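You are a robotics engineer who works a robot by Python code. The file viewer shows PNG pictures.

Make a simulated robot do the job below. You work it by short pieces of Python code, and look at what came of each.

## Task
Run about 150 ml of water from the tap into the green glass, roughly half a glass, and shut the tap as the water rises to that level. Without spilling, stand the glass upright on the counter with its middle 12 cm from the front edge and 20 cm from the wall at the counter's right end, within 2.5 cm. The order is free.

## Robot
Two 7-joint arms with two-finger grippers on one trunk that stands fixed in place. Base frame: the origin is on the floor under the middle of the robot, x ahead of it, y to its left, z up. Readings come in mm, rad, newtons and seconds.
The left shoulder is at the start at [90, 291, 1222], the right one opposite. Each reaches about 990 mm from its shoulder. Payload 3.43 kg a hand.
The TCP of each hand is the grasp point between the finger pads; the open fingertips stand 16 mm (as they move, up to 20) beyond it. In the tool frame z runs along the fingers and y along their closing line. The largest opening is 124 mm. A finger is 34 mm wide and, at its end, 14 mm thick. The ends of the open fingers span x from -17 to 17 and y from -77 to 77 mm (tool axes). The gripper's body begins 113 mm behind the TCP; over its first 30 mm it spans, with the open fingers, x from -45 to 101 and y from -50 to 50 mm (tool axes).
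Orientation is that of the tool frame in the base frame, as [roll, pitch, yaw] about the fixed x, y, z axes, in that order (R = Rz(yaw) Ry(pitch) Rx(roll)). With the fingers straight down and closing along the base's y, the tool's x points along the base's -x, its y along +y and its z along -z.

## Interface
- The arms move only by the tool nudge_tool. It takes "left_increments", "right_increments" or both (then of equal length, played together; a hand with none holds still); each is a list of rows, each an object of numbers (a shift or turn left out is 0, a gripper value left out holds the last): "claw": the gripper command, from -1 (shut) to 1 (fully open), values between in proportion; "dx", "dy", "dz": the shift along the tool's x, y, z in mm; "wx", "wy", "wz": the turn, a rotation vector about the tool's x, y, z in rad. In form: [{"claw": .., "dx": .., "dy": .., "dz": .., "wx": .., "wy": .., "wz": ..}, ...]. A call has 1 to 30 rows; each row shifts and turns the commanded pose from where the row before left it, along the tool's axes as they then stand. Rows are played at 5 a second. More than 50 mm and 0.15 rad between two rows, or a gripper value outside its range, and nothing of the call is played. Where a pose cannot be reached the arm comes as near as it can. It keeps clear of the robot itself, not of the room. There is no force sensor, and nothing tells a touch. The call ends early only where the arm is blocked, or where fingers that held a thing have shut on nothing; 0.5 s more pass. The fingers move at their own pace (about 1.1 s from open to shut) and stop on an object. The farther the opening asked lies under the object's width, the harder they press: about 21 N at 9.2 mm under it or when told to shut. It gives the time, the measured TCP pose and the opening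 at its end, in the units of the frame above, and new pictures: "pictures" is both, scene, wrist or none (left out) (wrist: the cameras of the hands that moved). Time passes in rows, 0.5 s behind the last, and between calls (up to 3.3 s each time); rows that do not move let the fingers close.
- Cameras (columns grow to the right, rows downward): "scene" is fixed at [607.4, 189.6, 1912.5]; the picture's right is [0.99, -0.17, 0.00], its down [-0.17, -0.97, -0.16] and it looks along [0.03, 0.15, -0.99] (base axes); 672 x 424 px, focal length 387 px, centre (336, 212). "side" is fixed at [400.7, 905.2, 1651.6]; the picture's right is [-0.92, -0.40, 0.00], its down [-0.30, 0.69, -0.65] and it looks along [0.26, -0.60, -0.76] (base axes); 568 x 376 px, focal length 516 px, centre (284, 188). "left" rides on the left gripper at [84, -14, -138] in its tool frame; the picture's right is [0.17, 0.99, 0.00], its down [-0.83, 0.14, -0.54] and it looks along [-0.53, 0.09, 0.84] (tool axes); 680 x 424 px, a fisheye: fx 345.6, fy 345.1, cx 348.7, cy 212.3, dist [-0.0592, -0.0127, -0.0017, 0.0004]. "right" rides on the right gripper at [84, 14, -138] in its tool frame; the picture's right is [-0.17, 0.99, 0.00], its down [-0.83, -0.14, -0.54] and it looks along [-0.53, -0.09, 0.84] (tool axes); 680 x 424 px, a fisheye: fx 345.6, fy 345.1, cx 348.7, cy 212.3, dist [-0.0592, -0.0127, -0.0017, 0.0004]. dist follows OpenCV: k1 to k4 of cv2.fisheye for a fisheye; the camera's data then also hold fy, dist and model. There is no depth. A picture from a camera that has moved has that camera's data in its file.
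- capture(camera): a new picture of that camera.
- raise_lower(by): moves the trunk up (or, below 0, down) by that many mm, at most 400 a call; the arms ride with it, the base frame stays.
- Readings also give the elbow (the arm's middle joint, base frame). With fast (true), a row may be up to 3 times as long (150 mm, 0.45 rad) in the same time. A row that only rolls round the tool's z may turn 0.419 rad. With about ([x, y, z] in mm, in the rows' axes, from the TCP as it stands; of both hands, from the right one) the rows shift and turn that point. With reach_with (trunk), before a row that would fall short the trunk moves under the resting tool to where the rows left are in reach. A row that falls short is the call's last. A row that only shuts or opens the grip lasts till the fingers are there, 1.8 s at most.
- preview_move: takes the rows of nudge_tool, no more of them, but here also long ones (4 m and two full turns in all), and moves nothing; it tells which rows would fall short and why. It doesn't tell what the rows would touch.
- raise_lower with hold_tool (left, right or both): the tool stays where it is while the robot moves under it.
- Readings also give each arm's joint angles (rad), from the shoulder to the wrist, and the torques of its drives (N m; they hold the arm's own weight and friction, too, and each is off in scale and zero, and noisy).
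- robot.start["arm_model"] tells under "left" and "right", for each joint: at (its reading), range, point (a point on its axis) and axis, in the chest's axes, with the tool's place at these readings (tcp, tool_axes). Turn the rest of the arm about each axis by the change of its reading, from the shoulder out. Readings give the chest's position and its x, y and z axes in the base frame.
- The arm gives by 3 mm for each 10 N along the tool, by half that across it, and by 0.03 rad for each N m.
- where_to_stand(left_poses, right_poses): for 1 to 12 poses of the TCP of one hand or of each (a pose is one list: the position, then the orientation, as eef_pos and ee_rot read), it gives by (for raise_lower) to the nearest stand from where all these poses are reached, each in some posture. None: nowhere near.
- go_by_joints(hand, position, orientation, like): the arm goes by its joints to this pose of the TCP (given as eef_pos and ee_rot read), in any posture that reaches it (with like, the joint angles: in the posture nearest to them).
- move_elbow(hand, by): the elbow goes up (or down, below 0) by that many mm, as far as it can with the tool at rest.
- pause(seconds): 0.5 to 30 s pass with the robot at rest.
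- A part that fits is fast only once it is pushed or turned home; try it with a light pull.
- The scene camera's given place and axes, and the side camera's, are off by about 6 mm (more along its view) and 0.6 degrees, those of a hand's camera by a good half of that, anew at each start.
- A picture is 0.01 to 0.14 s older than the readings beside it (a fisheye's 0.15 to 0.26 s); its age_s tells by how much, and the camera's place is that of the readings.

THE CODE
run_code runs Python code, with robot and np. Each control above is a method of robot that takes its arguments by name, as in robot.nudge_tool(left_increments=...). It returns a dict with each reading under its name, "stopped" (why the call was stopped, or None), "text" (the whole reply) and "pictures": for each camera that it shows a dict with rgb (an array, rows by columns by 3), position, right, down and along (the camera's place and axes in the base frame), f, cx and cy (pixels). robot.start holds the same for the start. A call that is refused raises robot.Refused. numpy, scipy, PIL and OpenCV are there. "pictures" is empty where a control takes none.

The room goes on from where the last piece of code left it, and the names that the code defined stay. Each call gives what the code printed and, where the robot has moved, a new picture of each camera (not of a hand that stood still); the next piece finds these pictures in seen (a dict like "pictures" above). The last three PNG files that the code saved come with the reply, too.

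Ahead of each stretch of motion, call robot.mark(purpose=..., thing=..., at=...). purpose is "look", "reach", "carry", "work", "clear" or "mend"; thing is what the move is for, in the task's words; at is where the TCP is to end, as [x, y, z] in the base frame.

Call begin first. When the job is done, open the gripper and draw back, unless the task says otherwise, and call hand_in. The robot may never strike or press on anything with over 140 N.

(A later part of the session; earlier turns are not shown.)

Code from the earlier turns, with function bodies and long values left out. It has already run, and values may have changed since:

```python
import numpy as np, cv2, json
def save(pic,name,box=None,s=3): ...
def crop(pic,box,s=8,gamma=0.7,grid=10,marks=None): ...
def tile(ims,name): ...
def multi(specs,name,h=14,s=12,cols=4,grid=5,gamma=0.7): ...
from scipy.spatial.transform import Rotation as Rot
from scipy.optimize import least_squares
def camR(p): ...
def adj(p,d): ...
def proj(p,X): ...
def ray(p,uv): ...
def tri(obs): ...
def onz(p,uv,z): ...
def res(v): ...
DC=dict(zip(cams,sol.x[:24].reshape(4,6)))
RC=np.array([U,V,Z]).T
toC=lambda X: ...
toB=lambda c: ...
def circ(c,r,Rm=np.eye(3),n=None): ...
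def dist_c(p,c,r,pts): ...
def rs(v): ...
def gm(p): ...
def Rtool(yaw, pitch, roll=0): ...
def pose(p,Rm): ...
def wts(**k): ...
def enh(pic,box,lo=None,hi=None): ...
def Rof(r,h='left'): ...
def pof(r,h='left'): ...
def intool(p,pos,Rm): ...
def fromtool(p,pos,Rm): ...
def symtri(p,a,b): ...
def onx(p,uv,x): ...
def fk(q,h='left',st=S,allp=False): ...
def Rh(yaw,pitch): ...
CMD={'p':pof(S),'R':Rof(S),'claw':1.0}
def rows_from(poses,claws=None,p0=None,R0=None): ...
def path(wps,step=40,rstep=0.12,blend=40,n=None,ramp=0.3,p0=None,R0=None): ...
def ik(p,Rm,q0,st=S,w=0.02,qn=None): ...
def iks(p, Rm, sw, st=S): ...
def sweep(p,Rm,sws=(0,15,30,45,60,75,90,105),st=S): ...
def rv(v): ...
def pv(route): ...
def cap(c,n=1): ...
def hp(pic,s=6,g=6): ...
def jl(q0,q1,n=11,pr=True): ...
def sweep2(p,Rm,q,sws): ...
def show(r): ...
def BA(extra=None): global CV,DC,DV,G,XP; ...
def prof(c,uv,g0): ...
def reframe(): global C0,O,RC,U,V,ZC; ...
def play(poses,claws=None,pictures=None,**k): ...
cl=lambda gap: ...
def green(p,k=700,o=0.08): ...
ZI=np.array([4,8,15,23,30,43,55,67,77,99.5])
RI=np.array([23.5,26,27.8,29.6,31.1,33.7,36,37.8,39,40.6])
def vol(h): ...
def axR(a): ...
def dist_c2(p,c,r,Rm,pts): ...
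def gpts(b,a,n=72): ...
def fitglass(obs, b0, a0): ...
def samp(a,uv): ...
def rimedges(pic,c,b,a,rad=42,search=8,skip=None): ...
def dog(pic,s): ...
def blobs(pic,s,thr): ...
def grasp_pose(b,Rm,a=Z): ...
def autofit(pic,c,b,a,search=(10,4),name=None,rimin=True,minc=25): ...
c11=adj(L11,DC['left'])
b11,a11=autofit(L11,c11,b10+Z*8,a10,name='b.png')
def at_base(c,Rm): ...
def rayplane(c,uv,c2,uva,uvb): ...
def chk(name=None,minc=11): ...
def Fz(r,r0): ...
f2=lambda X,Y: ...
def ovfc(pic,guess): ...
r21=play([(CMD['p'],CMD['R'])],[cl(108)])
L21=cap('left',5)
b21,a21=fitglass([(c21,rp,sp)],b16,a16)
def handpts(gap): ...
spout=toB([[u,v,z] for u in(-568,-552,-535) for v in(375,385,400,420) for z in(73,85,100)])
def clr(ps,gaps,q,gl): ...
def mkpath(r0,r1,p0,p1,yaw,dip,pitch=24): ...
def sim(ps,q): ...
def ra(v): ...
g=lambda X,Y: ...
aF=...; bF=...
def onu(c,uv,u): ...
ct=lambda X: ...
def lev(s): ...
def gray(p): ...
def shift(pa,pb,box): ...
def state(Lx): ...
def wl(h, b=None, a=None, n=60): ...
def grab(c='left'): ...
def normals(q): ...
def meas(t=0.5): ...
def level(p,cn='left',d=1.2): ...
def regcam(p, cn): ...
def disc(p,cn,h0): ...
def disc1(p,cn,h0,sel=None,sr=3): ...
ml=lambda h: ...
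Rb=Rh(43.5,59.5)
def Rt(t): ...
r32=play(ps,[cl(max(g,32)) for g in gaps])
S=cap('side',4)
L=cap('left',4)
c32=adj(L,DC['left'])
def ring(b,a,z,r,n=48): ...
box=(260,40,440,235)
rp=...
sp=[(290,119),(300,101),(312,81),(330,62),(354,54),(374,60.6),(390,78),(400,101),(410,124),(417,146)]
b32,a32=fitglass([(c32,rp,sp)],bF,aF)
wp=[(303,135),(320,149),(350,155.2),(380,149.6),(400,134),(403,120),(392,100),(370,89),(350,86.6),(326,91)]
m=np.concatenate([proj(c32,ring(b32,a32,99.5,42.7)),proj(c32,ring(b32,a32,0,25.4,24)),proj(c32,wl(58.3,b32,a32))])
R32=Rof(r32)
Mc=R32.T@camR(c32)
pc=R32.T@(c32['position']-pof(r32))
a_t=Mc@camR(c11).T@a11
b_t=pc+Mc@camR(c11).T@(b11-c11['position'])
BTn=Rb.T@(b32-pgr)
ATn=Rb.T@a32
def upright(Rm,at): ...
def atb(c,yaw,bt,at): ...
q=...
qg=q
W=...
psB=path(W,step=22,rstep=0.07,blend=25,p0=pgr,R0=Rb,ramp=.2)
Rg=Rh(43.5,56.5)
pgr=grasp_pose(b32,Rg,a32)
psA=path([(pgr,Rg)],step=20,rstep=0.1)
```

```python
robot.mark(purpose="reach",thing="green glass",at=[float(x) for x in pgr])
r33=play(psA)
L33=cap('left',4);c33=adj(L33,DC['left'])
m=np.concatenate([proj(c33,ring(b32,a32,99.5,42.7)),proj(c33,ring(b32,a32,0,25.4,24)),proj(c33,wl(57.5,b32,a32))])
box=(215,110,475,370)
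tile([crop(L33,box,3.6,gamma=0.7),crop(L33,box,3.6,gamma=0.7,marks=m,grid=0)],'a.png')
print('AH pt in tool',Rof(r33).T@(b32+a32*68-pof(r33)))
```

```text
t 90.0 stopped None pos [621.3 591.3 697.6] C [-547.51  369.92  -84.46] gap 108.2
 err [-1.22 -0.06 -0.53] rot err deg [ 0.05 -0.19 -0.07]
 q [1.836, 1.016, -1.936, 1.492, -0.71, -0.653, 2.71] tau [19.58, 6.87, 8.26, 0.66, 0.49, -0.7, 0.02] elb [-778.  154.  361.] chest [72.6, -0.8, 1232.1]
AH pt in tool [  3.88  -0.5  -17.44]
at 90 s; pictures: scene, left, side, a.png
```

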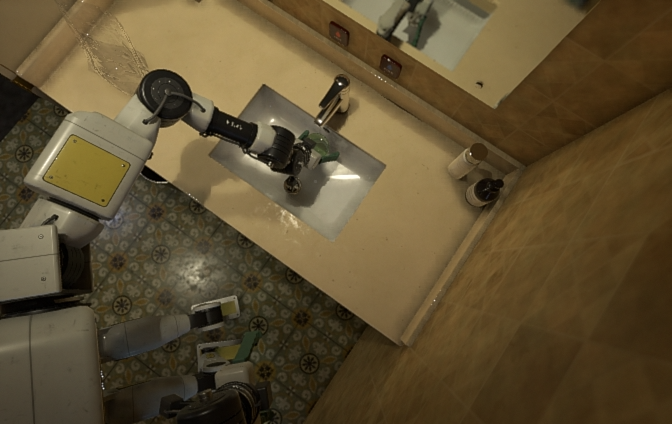

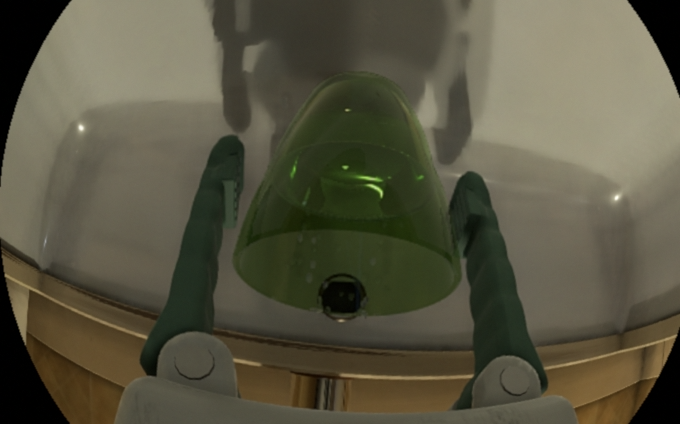

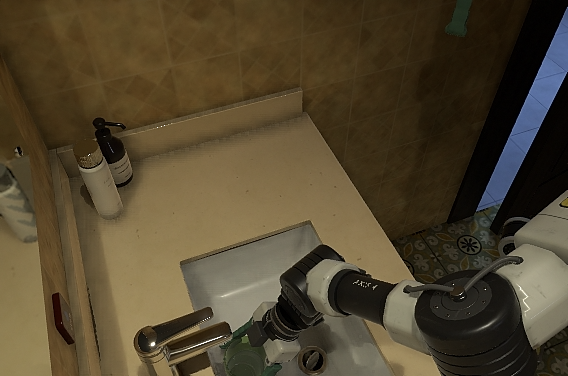

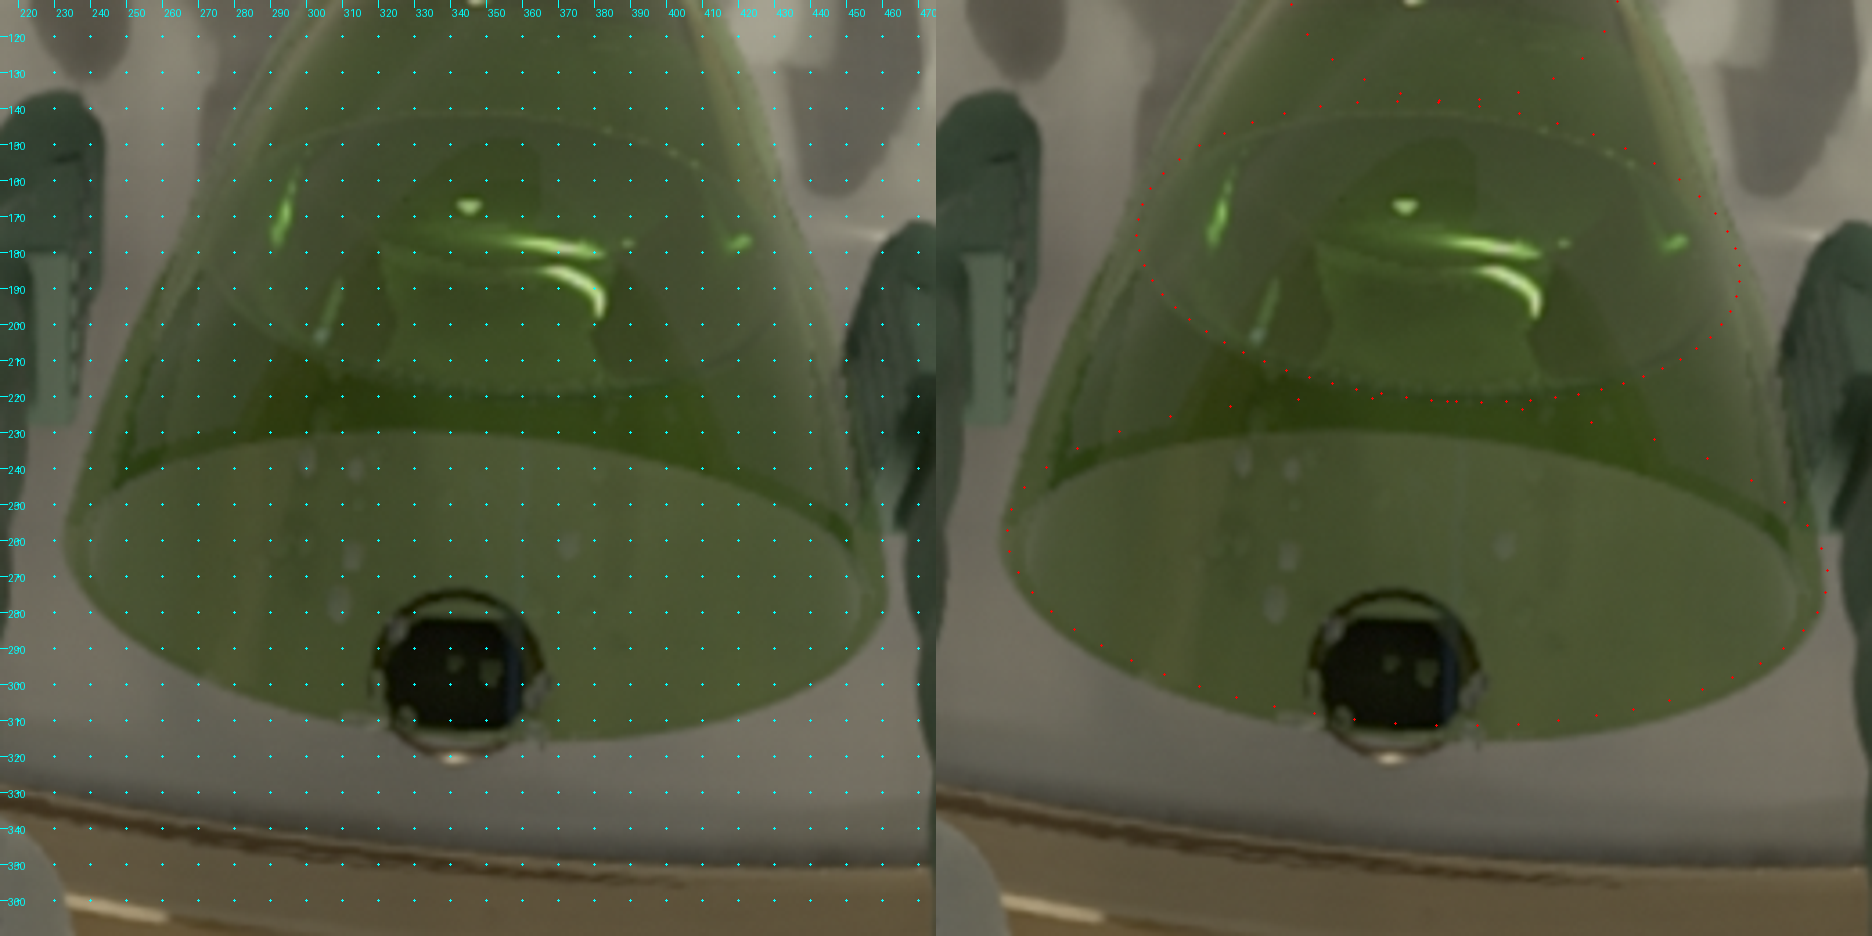

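```python
T=lambda pts:[(215+x/3.6,110+y/3.6) for x,y in pts]
rp=T([(64,540),(100,612),(200,678),(300,712),(600,740),(700,728),(800,688),(870,635),(888,590),(440,415),(250,427),(650,440),(800,495),(130,462)])
sp=T([(100,390),(150,275),(200,175),(295,10),(715,10),(770,150),(820,290),(860,430)])+[(357,71)]
b33,a33=fitglass([(c33,rp,sp)],b32,a32)
def inhand(r,b,a):
    Rr=Rof(r);bt=Rr.T@(b-pof(r));at=Rr.T@a;h=(-18-bt[2])/at[2]
    print('base in tool',bt,'angle %.1f'%np.degrees(np.arctan2(at[0],-at[2])),'axis crosses pad rear edge at h %.1f'%h,bt+at*h);return bt,at
inhand(r33,b33,a33);inhand(r21,b21,a21)
h=(-18-b_t[2])/a_t[2];print(h,b_t+a_t*h)
m=np.concatenate([proj(c33,ring(b33,a33,99.5,42.7)),proj(c33,ring(b33,a33,0,25.4,24)),proj(c33,wl(57.5,b33,a33))])
box=(215,60,475,330)
tile([crop(L33,box,3.6,gamma=0.7),crop(L33,box,3.6,gamma=0.7,marks=m,grid=0)],'a.png')
```

```text
base [-546.22  368.28 -137.43] rim [-547.09  352.2   -39.24] axis [-0.01 -0.16  0.99] tilt 9.3 lowest -141.5 rms 0.68
base in tool [30.71 -1.27 43.19] angle -24.4 axis crosses pad rear edge at h 67.2 [  2.98  -1.07 -18.  ]
base in tool [33.34 -0.65 46.66] angle -21.9 axis crosses pad rear edge at h 69.7 [  7.37  -0.65 -18.  ]
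65.63180802165971 [  6.68   0.71 -18.  ]
at 90 s; pictures: a.png
```

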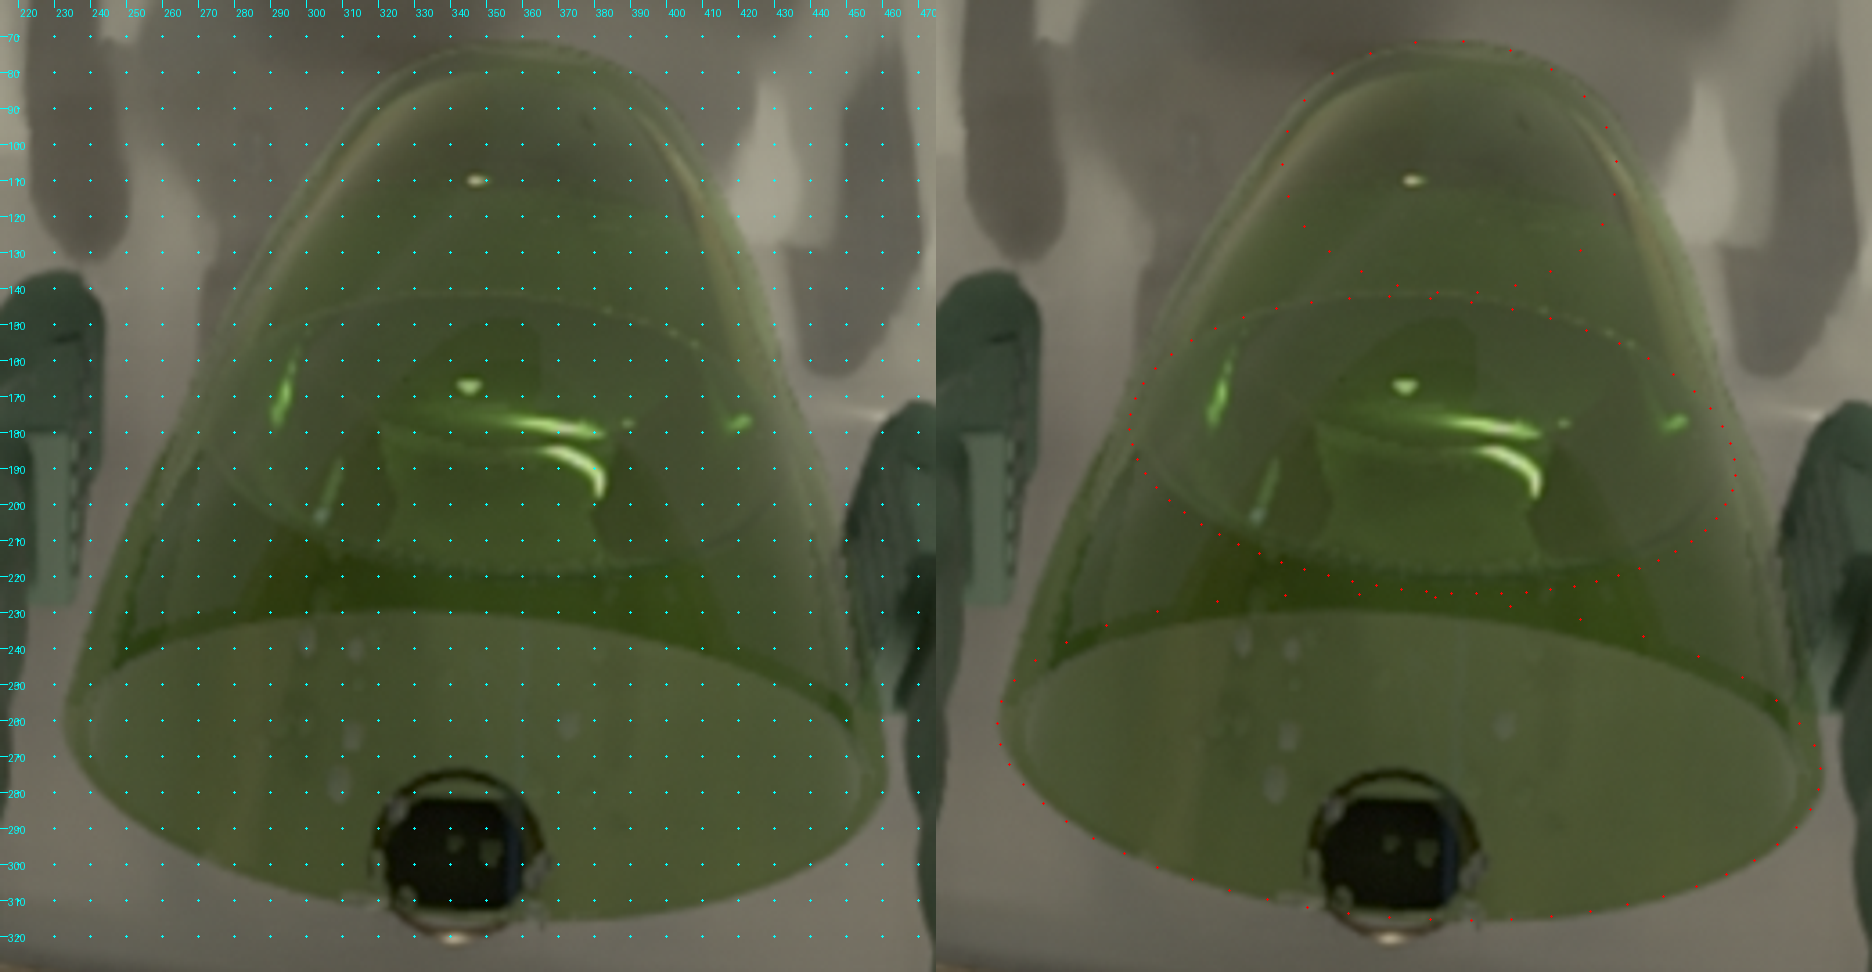

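```python
p2=CMD['p']+Rg@np.array([-2.5,-1.0,0])
robot.mark(purpose="reach",thing="green glass",at=[float(x) for x in p2])
r34=play([(p2,Rg),(p2,Rg),(p2,Rg)],[cl(96),cl(87),cl(74)])
L34=cap('left',4);c34=adj(L34,DC['left'])
m=np.concatenate([proj(c34,ring(b33,a33,99.5,42.7)),proj(c34,ring(b33,a33,0,25.4,24)),proj(c34,wl(57.5,b33,a33))])
box=(215,50,475,330)
tile([crop(L34,box,3.5,gamma=0.7),crop(L34,box,3.5,gamma=0.7,marks=m,grid=0)],'a.png')
inhand(r34,b33,a33)
```

```text
t 91.5 stopped None pos [624.3 592.8 698.6] C [-546.45  373.1   -83.46] gap 81.5
 err [-0.42  0.73 -0.91] rot err deg [-0.01  0.04 -0.07]
 q [1.84, 1.014, -1.93, 1.484, -0.714, -0.648, 2.707] tau [19.88, 6.74, 8.56, 1.0, 0.54, -0.69, 0.04] elb [-778.  153.  360.] chest [72.7, -0.8, 1232.1]
base in tool [33.77 -0.33 42.37] angle -24.2 axis crosses pad rear edge at h 66.2 [  6.7   -0.08 -18.  ]
at 92 s; pictures: scene, left, side, a.png
```

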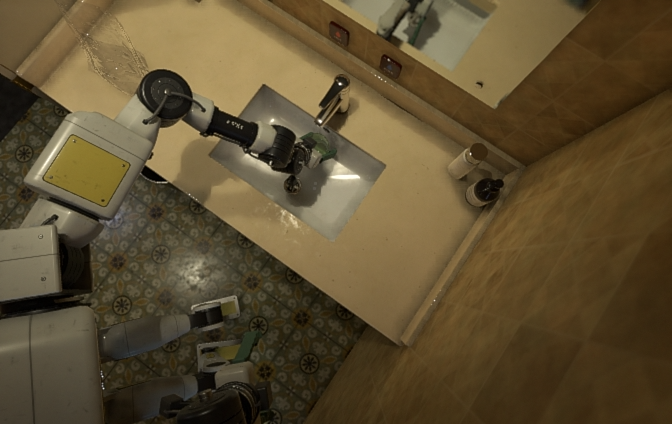

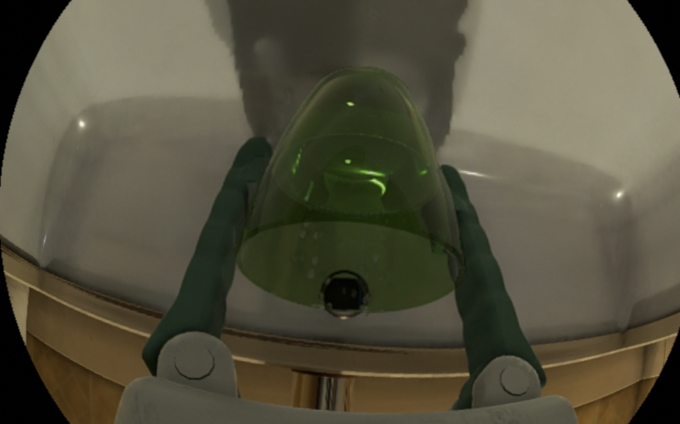

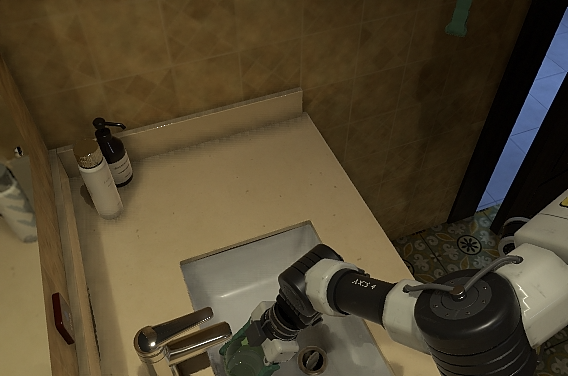

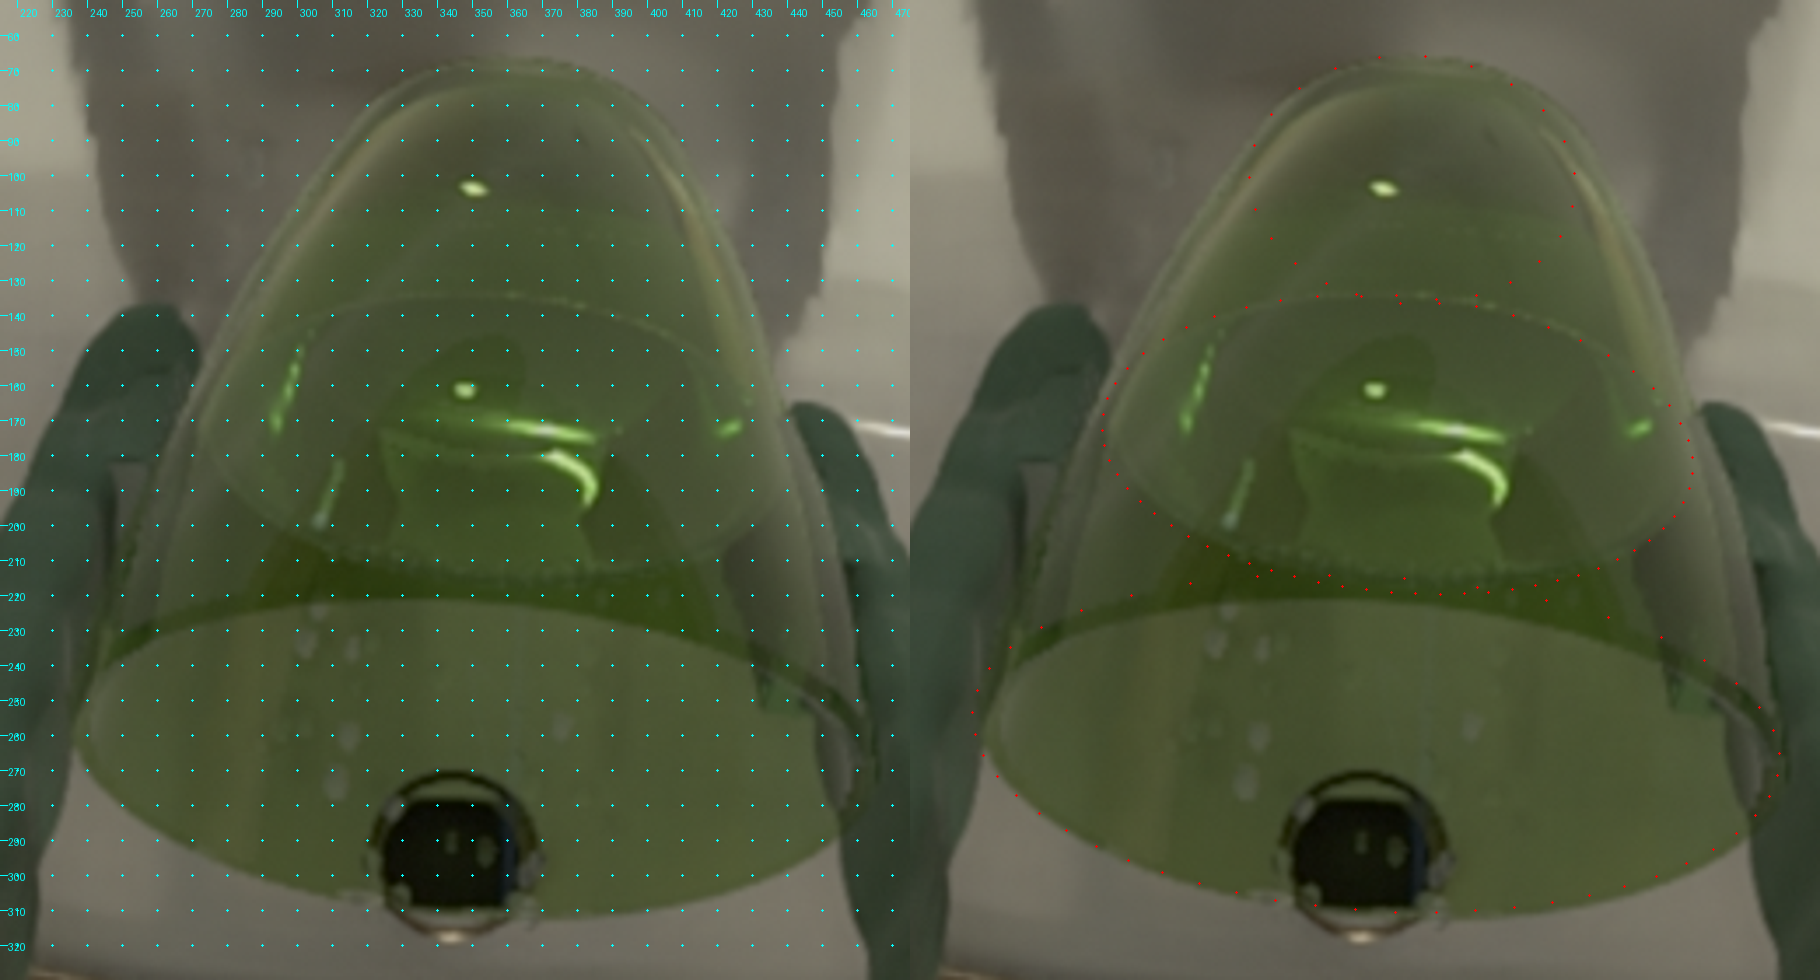

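```python
BT,AT=inhand(r34,b33,a33)
b0=toC(CMD['p']+CMD['R']@BT);print(b0)
W=[(CMD['p']+[0,0,3],CMD['R']),atb(b0+[2,-6,11],43.5,BT,AT)]
psL=path(W,step=10,rstep=0.04,blend=8)
print(len(psL),[toC(p+R_@BT).round(1) for p,R_ in psL])
pend=atb([-200,120,0],-8,BT,AT)[0]
robot.mark(purpose="carry",thing="green glass",at=[float(x) for x in pend])
r35=play(psL)
L35=cap('left',4);c35=adj(L35,DC['left'])
def ov(r,c,h=57.5):
    b=pof(r)+Rof(r)@BT;a=Rof(r)@AT
    return np.concatenate([proj(c,ring(b,a,99.5,42.7)),proj(c,ring(b,a,0,25.4,24)),proj(c,wl(h,b,a))])
tile([crop(L34,box,3.5,gamma=0.7,marks=ov(r34,c34),grid=0),crop(L35,box,3.5,gamma=0.7,marks=ov(r35,c35),grid=0)],'a.png')
print(Fz(r35,r33))
```

```text
base in tool [33.77 -0.33 42.37] angle -24.2 axis crosses pad rear edge at h 66.2 [  6.7   -0.08 -18.  ]
[-545.44  368.1  -136.52]
7 [array([-545.4,  368.1, -135. ]), array([-545.2,  367.2, -132.7]), array([-544.7,  366. , -130.9]), array([-544.3,  364.6, -129.1]), array([-543.9,  363.3, -127.3]), array([-543.5,  362.3, -125.8]), array([-543.4,  362.1, -125.5])]
t 93.8 stopped None pos [626.5 593.  708.8] C [-545.03  374.79  -73.26] gap 81.5
 err [-1.85  0.74 -0.22] rot err deg [-0.32 -0.03 -0.16]
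 q [1.892, 0.99, -1.904, 1.379, -0.853, -0.419, 2.695] tau [22.36, 5.74, 9.48, 0.5, 0.45, -0.93, 0.1] elb [-766.  156.  373.] chest [73.4, 1.5, 1232.1]
-3.9447219199466987
at 94 s; pictures: scene, left, side, a.png
```

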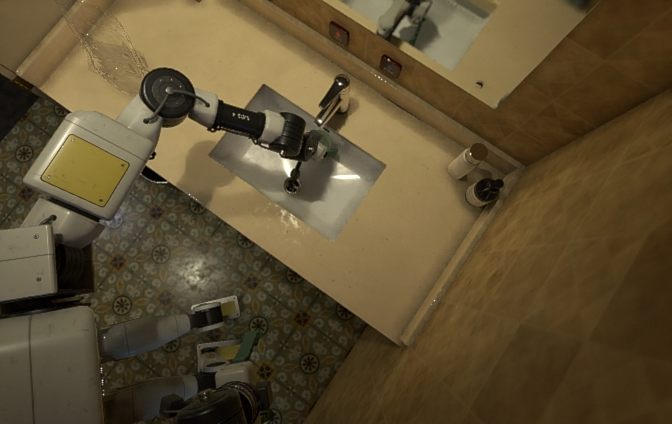

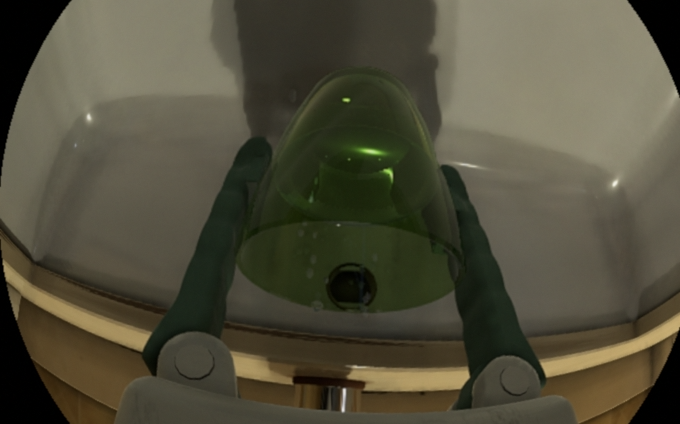

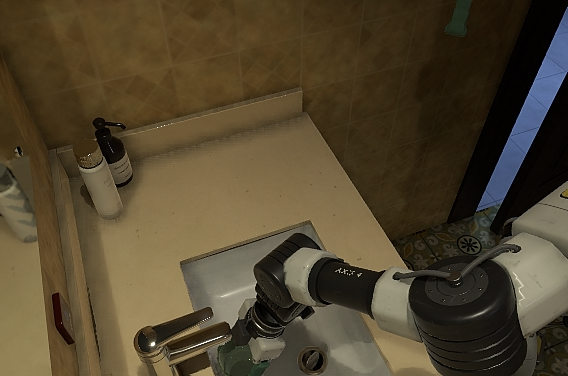

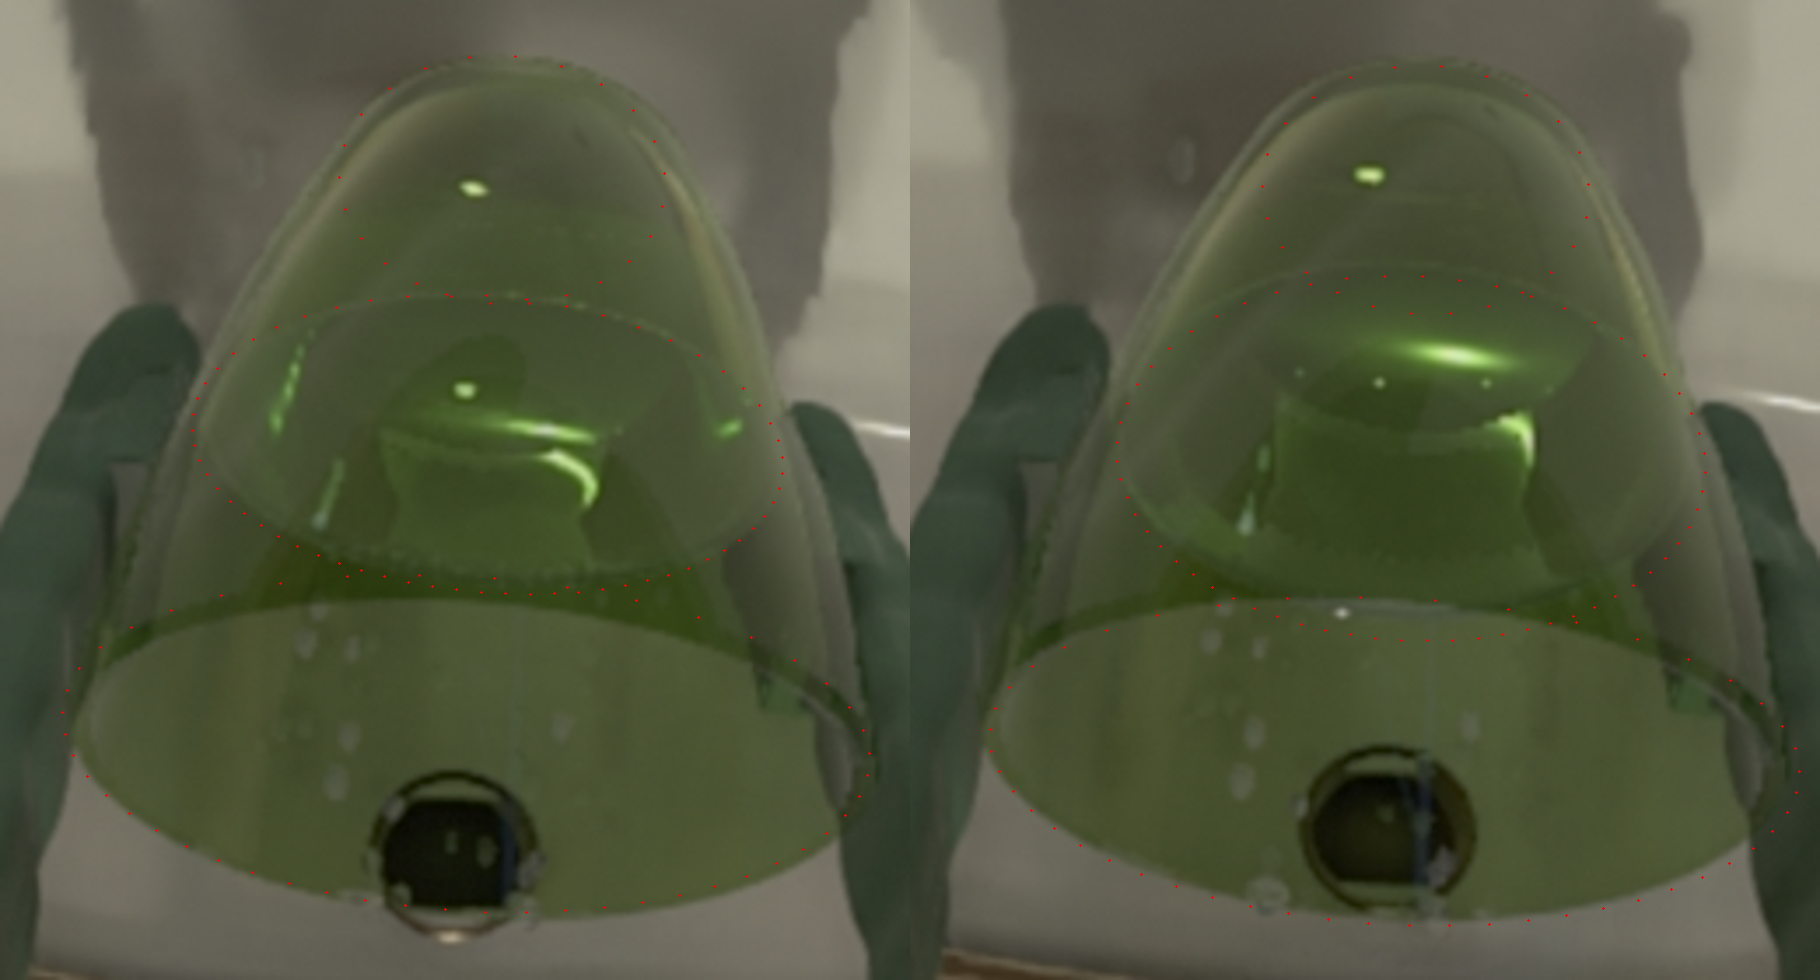

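```python
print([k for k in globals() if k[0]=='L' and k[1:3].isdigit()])
L35b=cap('left',8);S35=cap('side',8)
bx=(310,200,400,424)
ims=[crop(enh(p_,bx,0,110),bx,4.5,gamma=0.9) for p_ in (L21,L34,L35,L35b)]
tile(ims,'a.png')
bx=(195,310,285,376)
tile([crop(enh(S35,bx),bx,10,gamma=1),crop(enh(S,bx),bx,10,gamma=1)],'b.png')
```

```text
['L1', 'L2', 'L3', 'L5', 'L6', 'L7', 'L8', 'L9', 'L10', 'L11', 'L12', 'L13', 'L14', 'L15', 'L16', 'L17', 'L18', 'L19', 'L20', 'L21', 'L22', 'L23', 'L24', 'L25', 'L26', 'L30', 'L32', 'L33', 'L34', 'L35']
at 94 s; pictures: a.png, b.png
```

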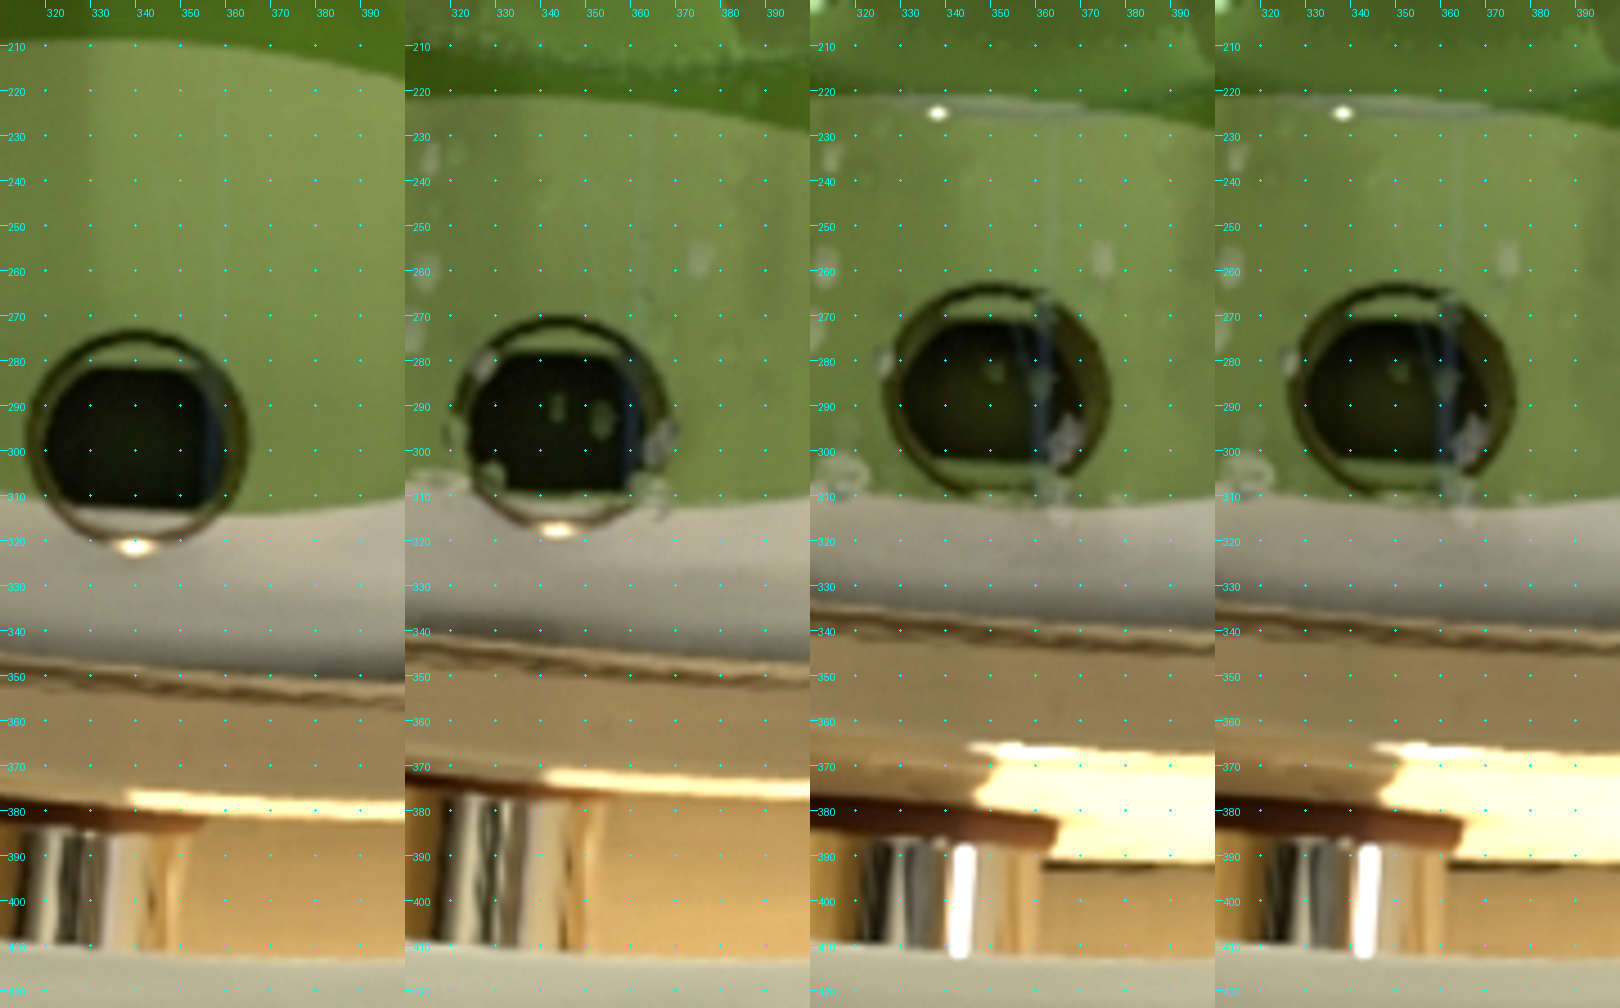

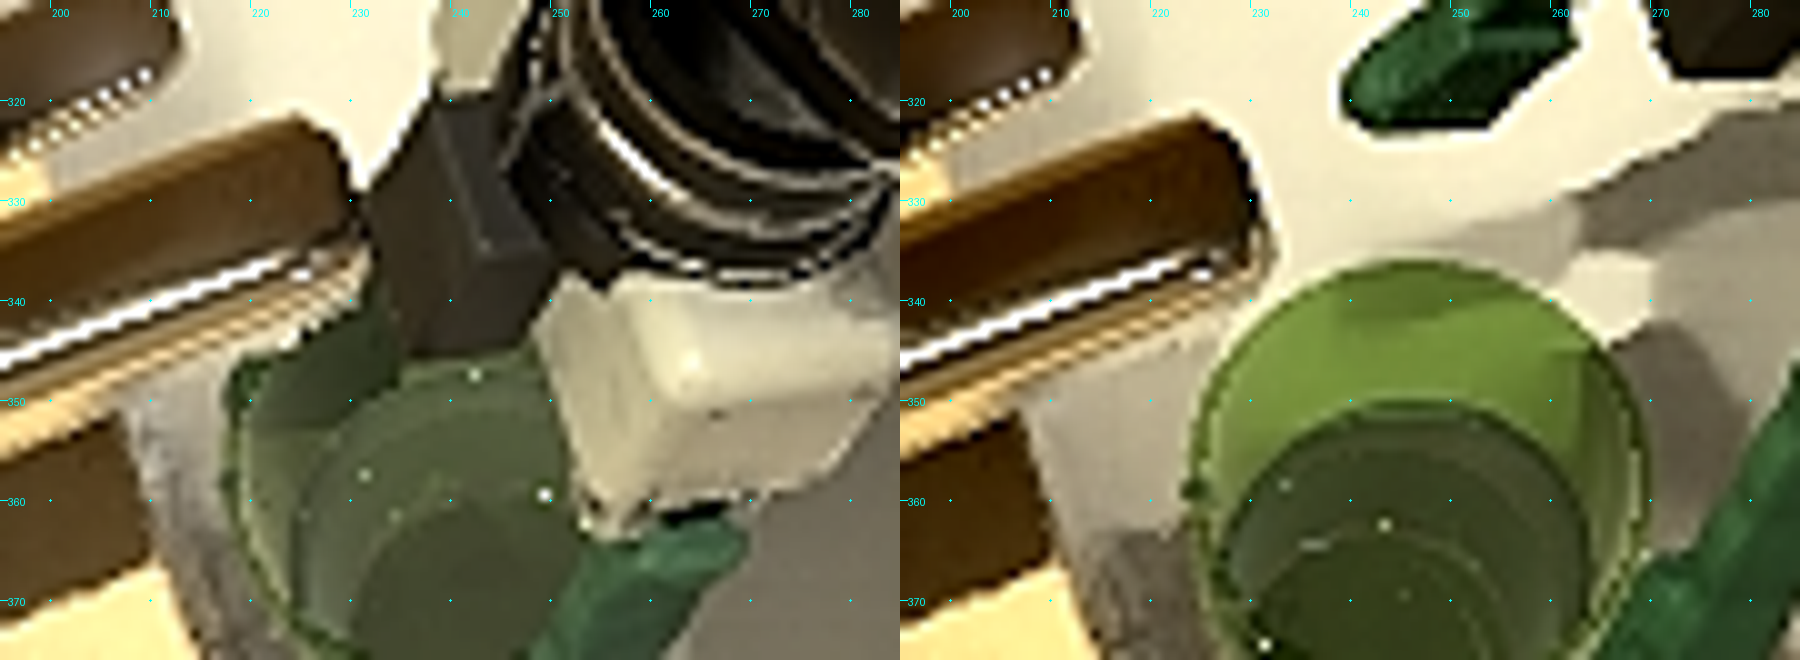

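```python
TG=np.array([-203,120,0.])
W=[atb([-530,335,-113],42,BT,AT),atb([-490,312,-82],36,BT,AT),atb([-448,292,-35],27,BT,AT),atb([-400,268,28],17,BT,AT),atb([-300,193,32],4,BT,AT),atb(TG+[-8,6,24],-7,BT,AT),atb(TG+[0,0,9],-8,BT,AT)]
psB=path(W,step=23,rstep=0.07,blend=25,ramp=.2,n=30)
q35=np.array(r35['left_joint angles'])
print(sim(psB,q35))
for p,Rm in psB:
    H=handpts(81)@Rm.T+p;G=toC(gpts(p+Rm@BT,Rm@AT))
    d=np.hypot(np.maximum(-326-G[:,0],0),np.maximum(G[:,2],0)).min()
    print(toC(p+Rm@BT).round(),'tilt %.1f'%np.degrees(np.arccos(min(1,(Rm@AT)[2]))),'spout %.0f'%np.linalg.norm(H[:,None]-spout[None],axis=2).min(),'glass-counter %.0f'%d)
print(pv(psB))
```

```text
n 30 margin 0.25 j7 vase 197 err 0.0 dq 0.04 [ 2.12  0.44 -1.8   1.56 -1.1  -0.36  2.51] [-553.  134.  427.]
[-543.  362. -125.] tilt 0.0 spout 17 glass-counter 175
[-542.  359. -124.] tilt 0.0 spout 20 glass-counter 173
[-539.  353. -121.] tilt 0.0 spout 20 glass-counter 170
[-532.  343. -116.] tilt 0.0 spout 23 glass-counter 164
[-522.  332. -107.] tilt 0.0 spout 29 glass-counter 154
[-509.  323.  -97.] tilt 0.0 spout 37 glass-counter 140
[-494.  315.  -85.] tilt 0.0 spout 43 glass-counter 126
[-481.  308.  -71.] tilt 0.0 spout 48 glass-counter 114
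[-468.  301.  -57.] tilt 0.0 spout 59 glass-counter 102
[-455.  295.  -42.] tilt 0.0 spout 64 glass-counter 91
[-442.  289.  -27.] tilt 0.0 spout 70 glass-counter 82
[-430.  283.  -12.] tilt 0.0 spout 80 glass-counter 73
[-418.  277.    4.] tilt 0.0 spout 92 glass-counter 65
[-406.  271.   18.] tilt 0.0 spout 107 glass-counter 57
[-392.  262.   26.] tilt 0.0 spout 124 glass-counter 48
[-376.  250.   29.] tilt 0.0 spout 144 glass-counter 38
[-360.  238.   30.] tilt 0.0 spout 165 glass-counter 31
[-344.  226.   30.] tilt 0.0 spout 186 glass-counter 30
[-327.  213.   31.] tilt 0.0 spout 206 glass-counter 31
[-311.  201.   31.] tilt 0.0 spout 226 glass-counter 31
[-295.  189.   31.] tilt 0.0 spout 245 glass-counter 31
[-278.  177.   30.] tilt 0.0 spout 265 glass-counter 30
[-262.  164.   29.] tilt 0.0 spout 286 glass-counter 29
[-246.  152.   27.] tilt 0.0 spout 306 glass-counter 27
[-230.  140.   26.] tilt 0.0 spout 326 glass-counter 26
[-217.  131.   22.] tilt 0.0 spout 341 glass-counter 22
[-208.  124.   18.] tilt 0.0 spout 353 glass-counter 18
[-205.  121.   12.] tilt 0.0 spout 357 glass-counter 12
[-203.  120.    9.] tilt 0.0 spout 359 glass-counter 9
[-203.  120.    9.] tilt 0.0 spout 359 glass-counter 9
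every row is in reach
at 94 s; pictures: scene, side
```

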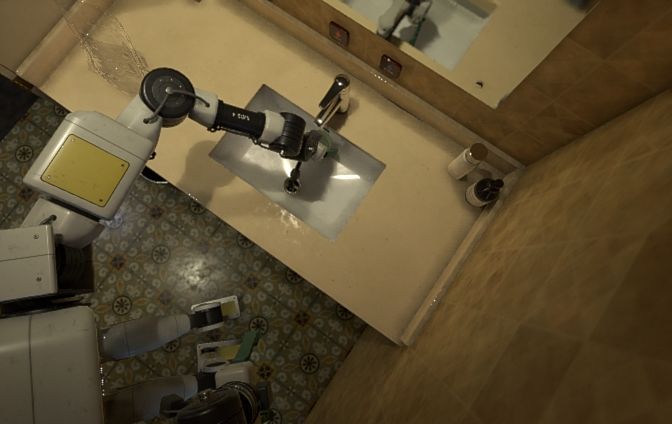

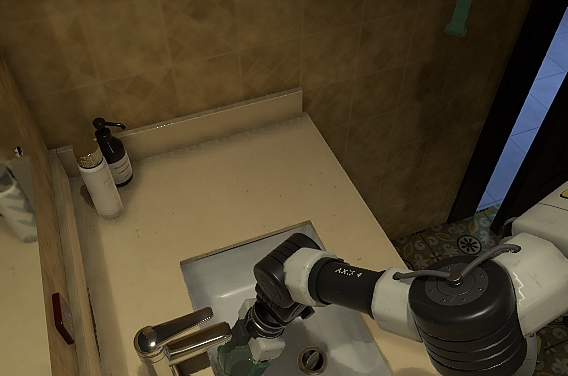

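```python
robot.mark(purpose="carry",thing="green glass",at=[float(x) for x in atb(TG,-8,BT,AT)[0]])
r36=play(psB)
L36=cap('left',4);c36=adj(L36,DC['left']);S36=cap('side',4);Sc36=cap('scene',4)
tile([crop(L35,box,3.5,gamma=0.7,grid=0),crop(L36,box,3.5,gamma=0.7,marks=ov(r36,c36),grid=10)],'a.png')
print(toC(pof(r36)+Rof(r36)@BT),(Rof(r36)@AT)@RC)
```

```text
t 100.1 stopped None pos [702.4 169.1 842.8] C [-192.12  128.     60.74] gap 81.4
 err [-0.   -0.26 -0.74] rot err deg [-0.33  0.2  -0.03]
 q [2.114, 0.435, -1.801, 1.555, -1.098, -0.363, 2.512] tau [28.38, 1.3, 11.48, 0.49, 0.71, -0.68, 0.02] elb [-547.  131.  427.] chest [72.5, 0.1, 1233.0]
[-203.1   119.88    8.31] [ 0.01 -0.    1.  ]
at 100 s; pictures: scene, left, side, a.png
```

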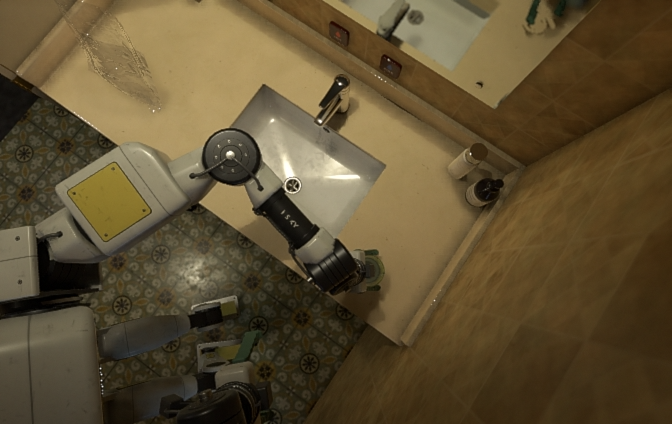

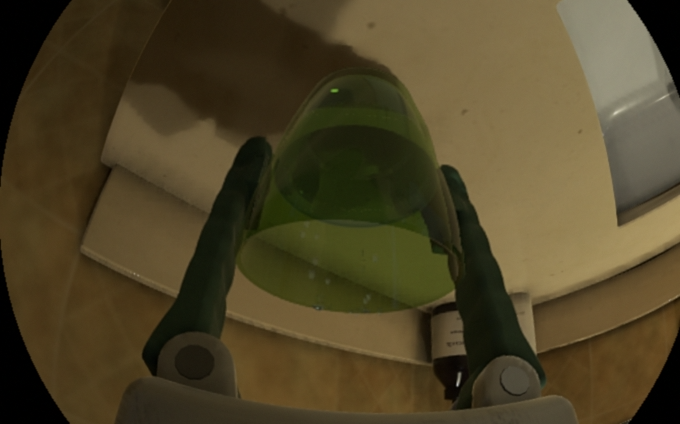

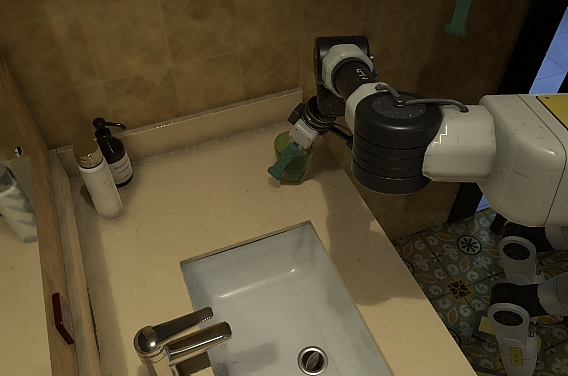

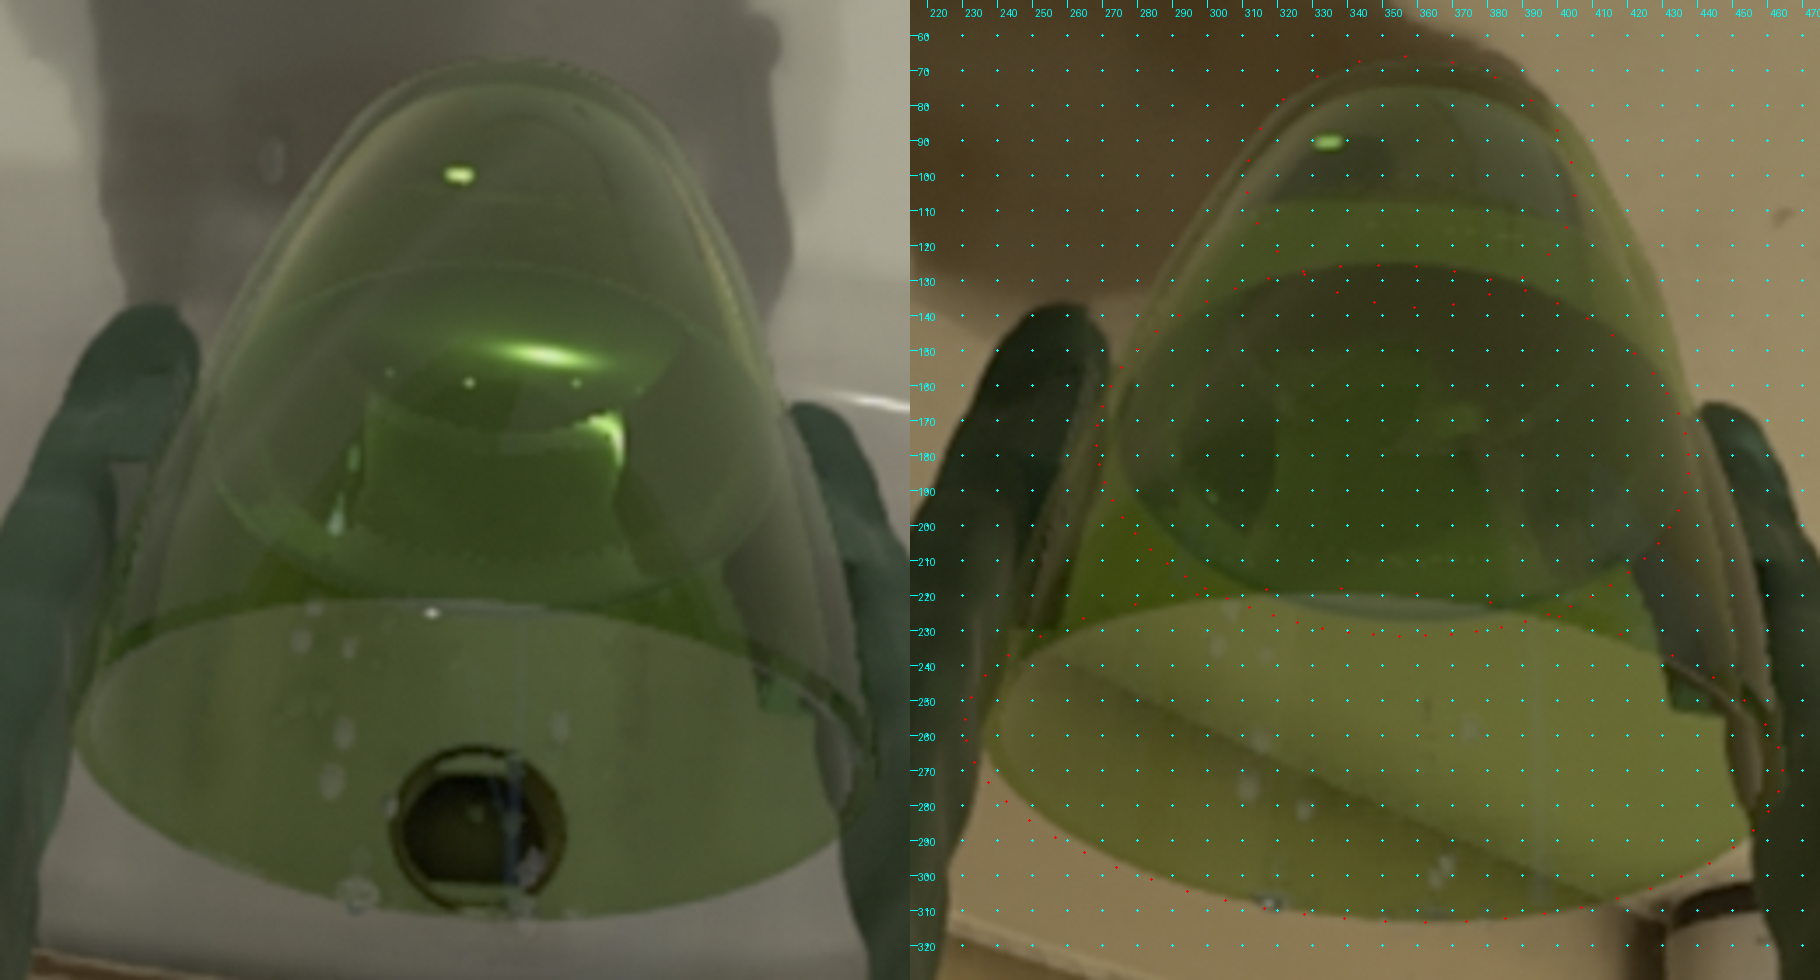

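```python
def line(a,b,n=40): return np.array([toB(np.array(a,float)+(np.array(b,float)-a)*t) for t in np.linspace(0,1,n)])
E=np.concatenate([line([-500,0,0],[0,0,0]),line([-18,0,0],[-18,560,0]),line([-326,131,0],[-326,416,0],25),line([-326,131,0],[-790,131,0],25),line([0,0,0],[0,0,100],8),line([-18,0,0],[-18,0,100],8)])
b=pof(r36)+Rof(r36)@BT;a=Rof(r36)@AT
G=np.concatenate([ring(b,a,99.5,42.7,24),ring(b,a,0,25.4,12)])
crop(L36,(0,0,680,424),2.6,gamma=0.55,marks=proj(c36,E),grid=0).save('a.png')
cs=adj(S36,DC['side']);cc=adj(Sc36,DC['scene'])
tile([crop(S36,(220,70,380,240),5.6,marks=proj(cs,np.r_[E,G]),grid=0),crop(Sc36,(300,200,460,370),5.6,gamma=.55,marks=proj(cc,np.r_[E,G]),grid=0)],'b.png')
```

```text
at 100 s; pictures: a.png, b.png
```

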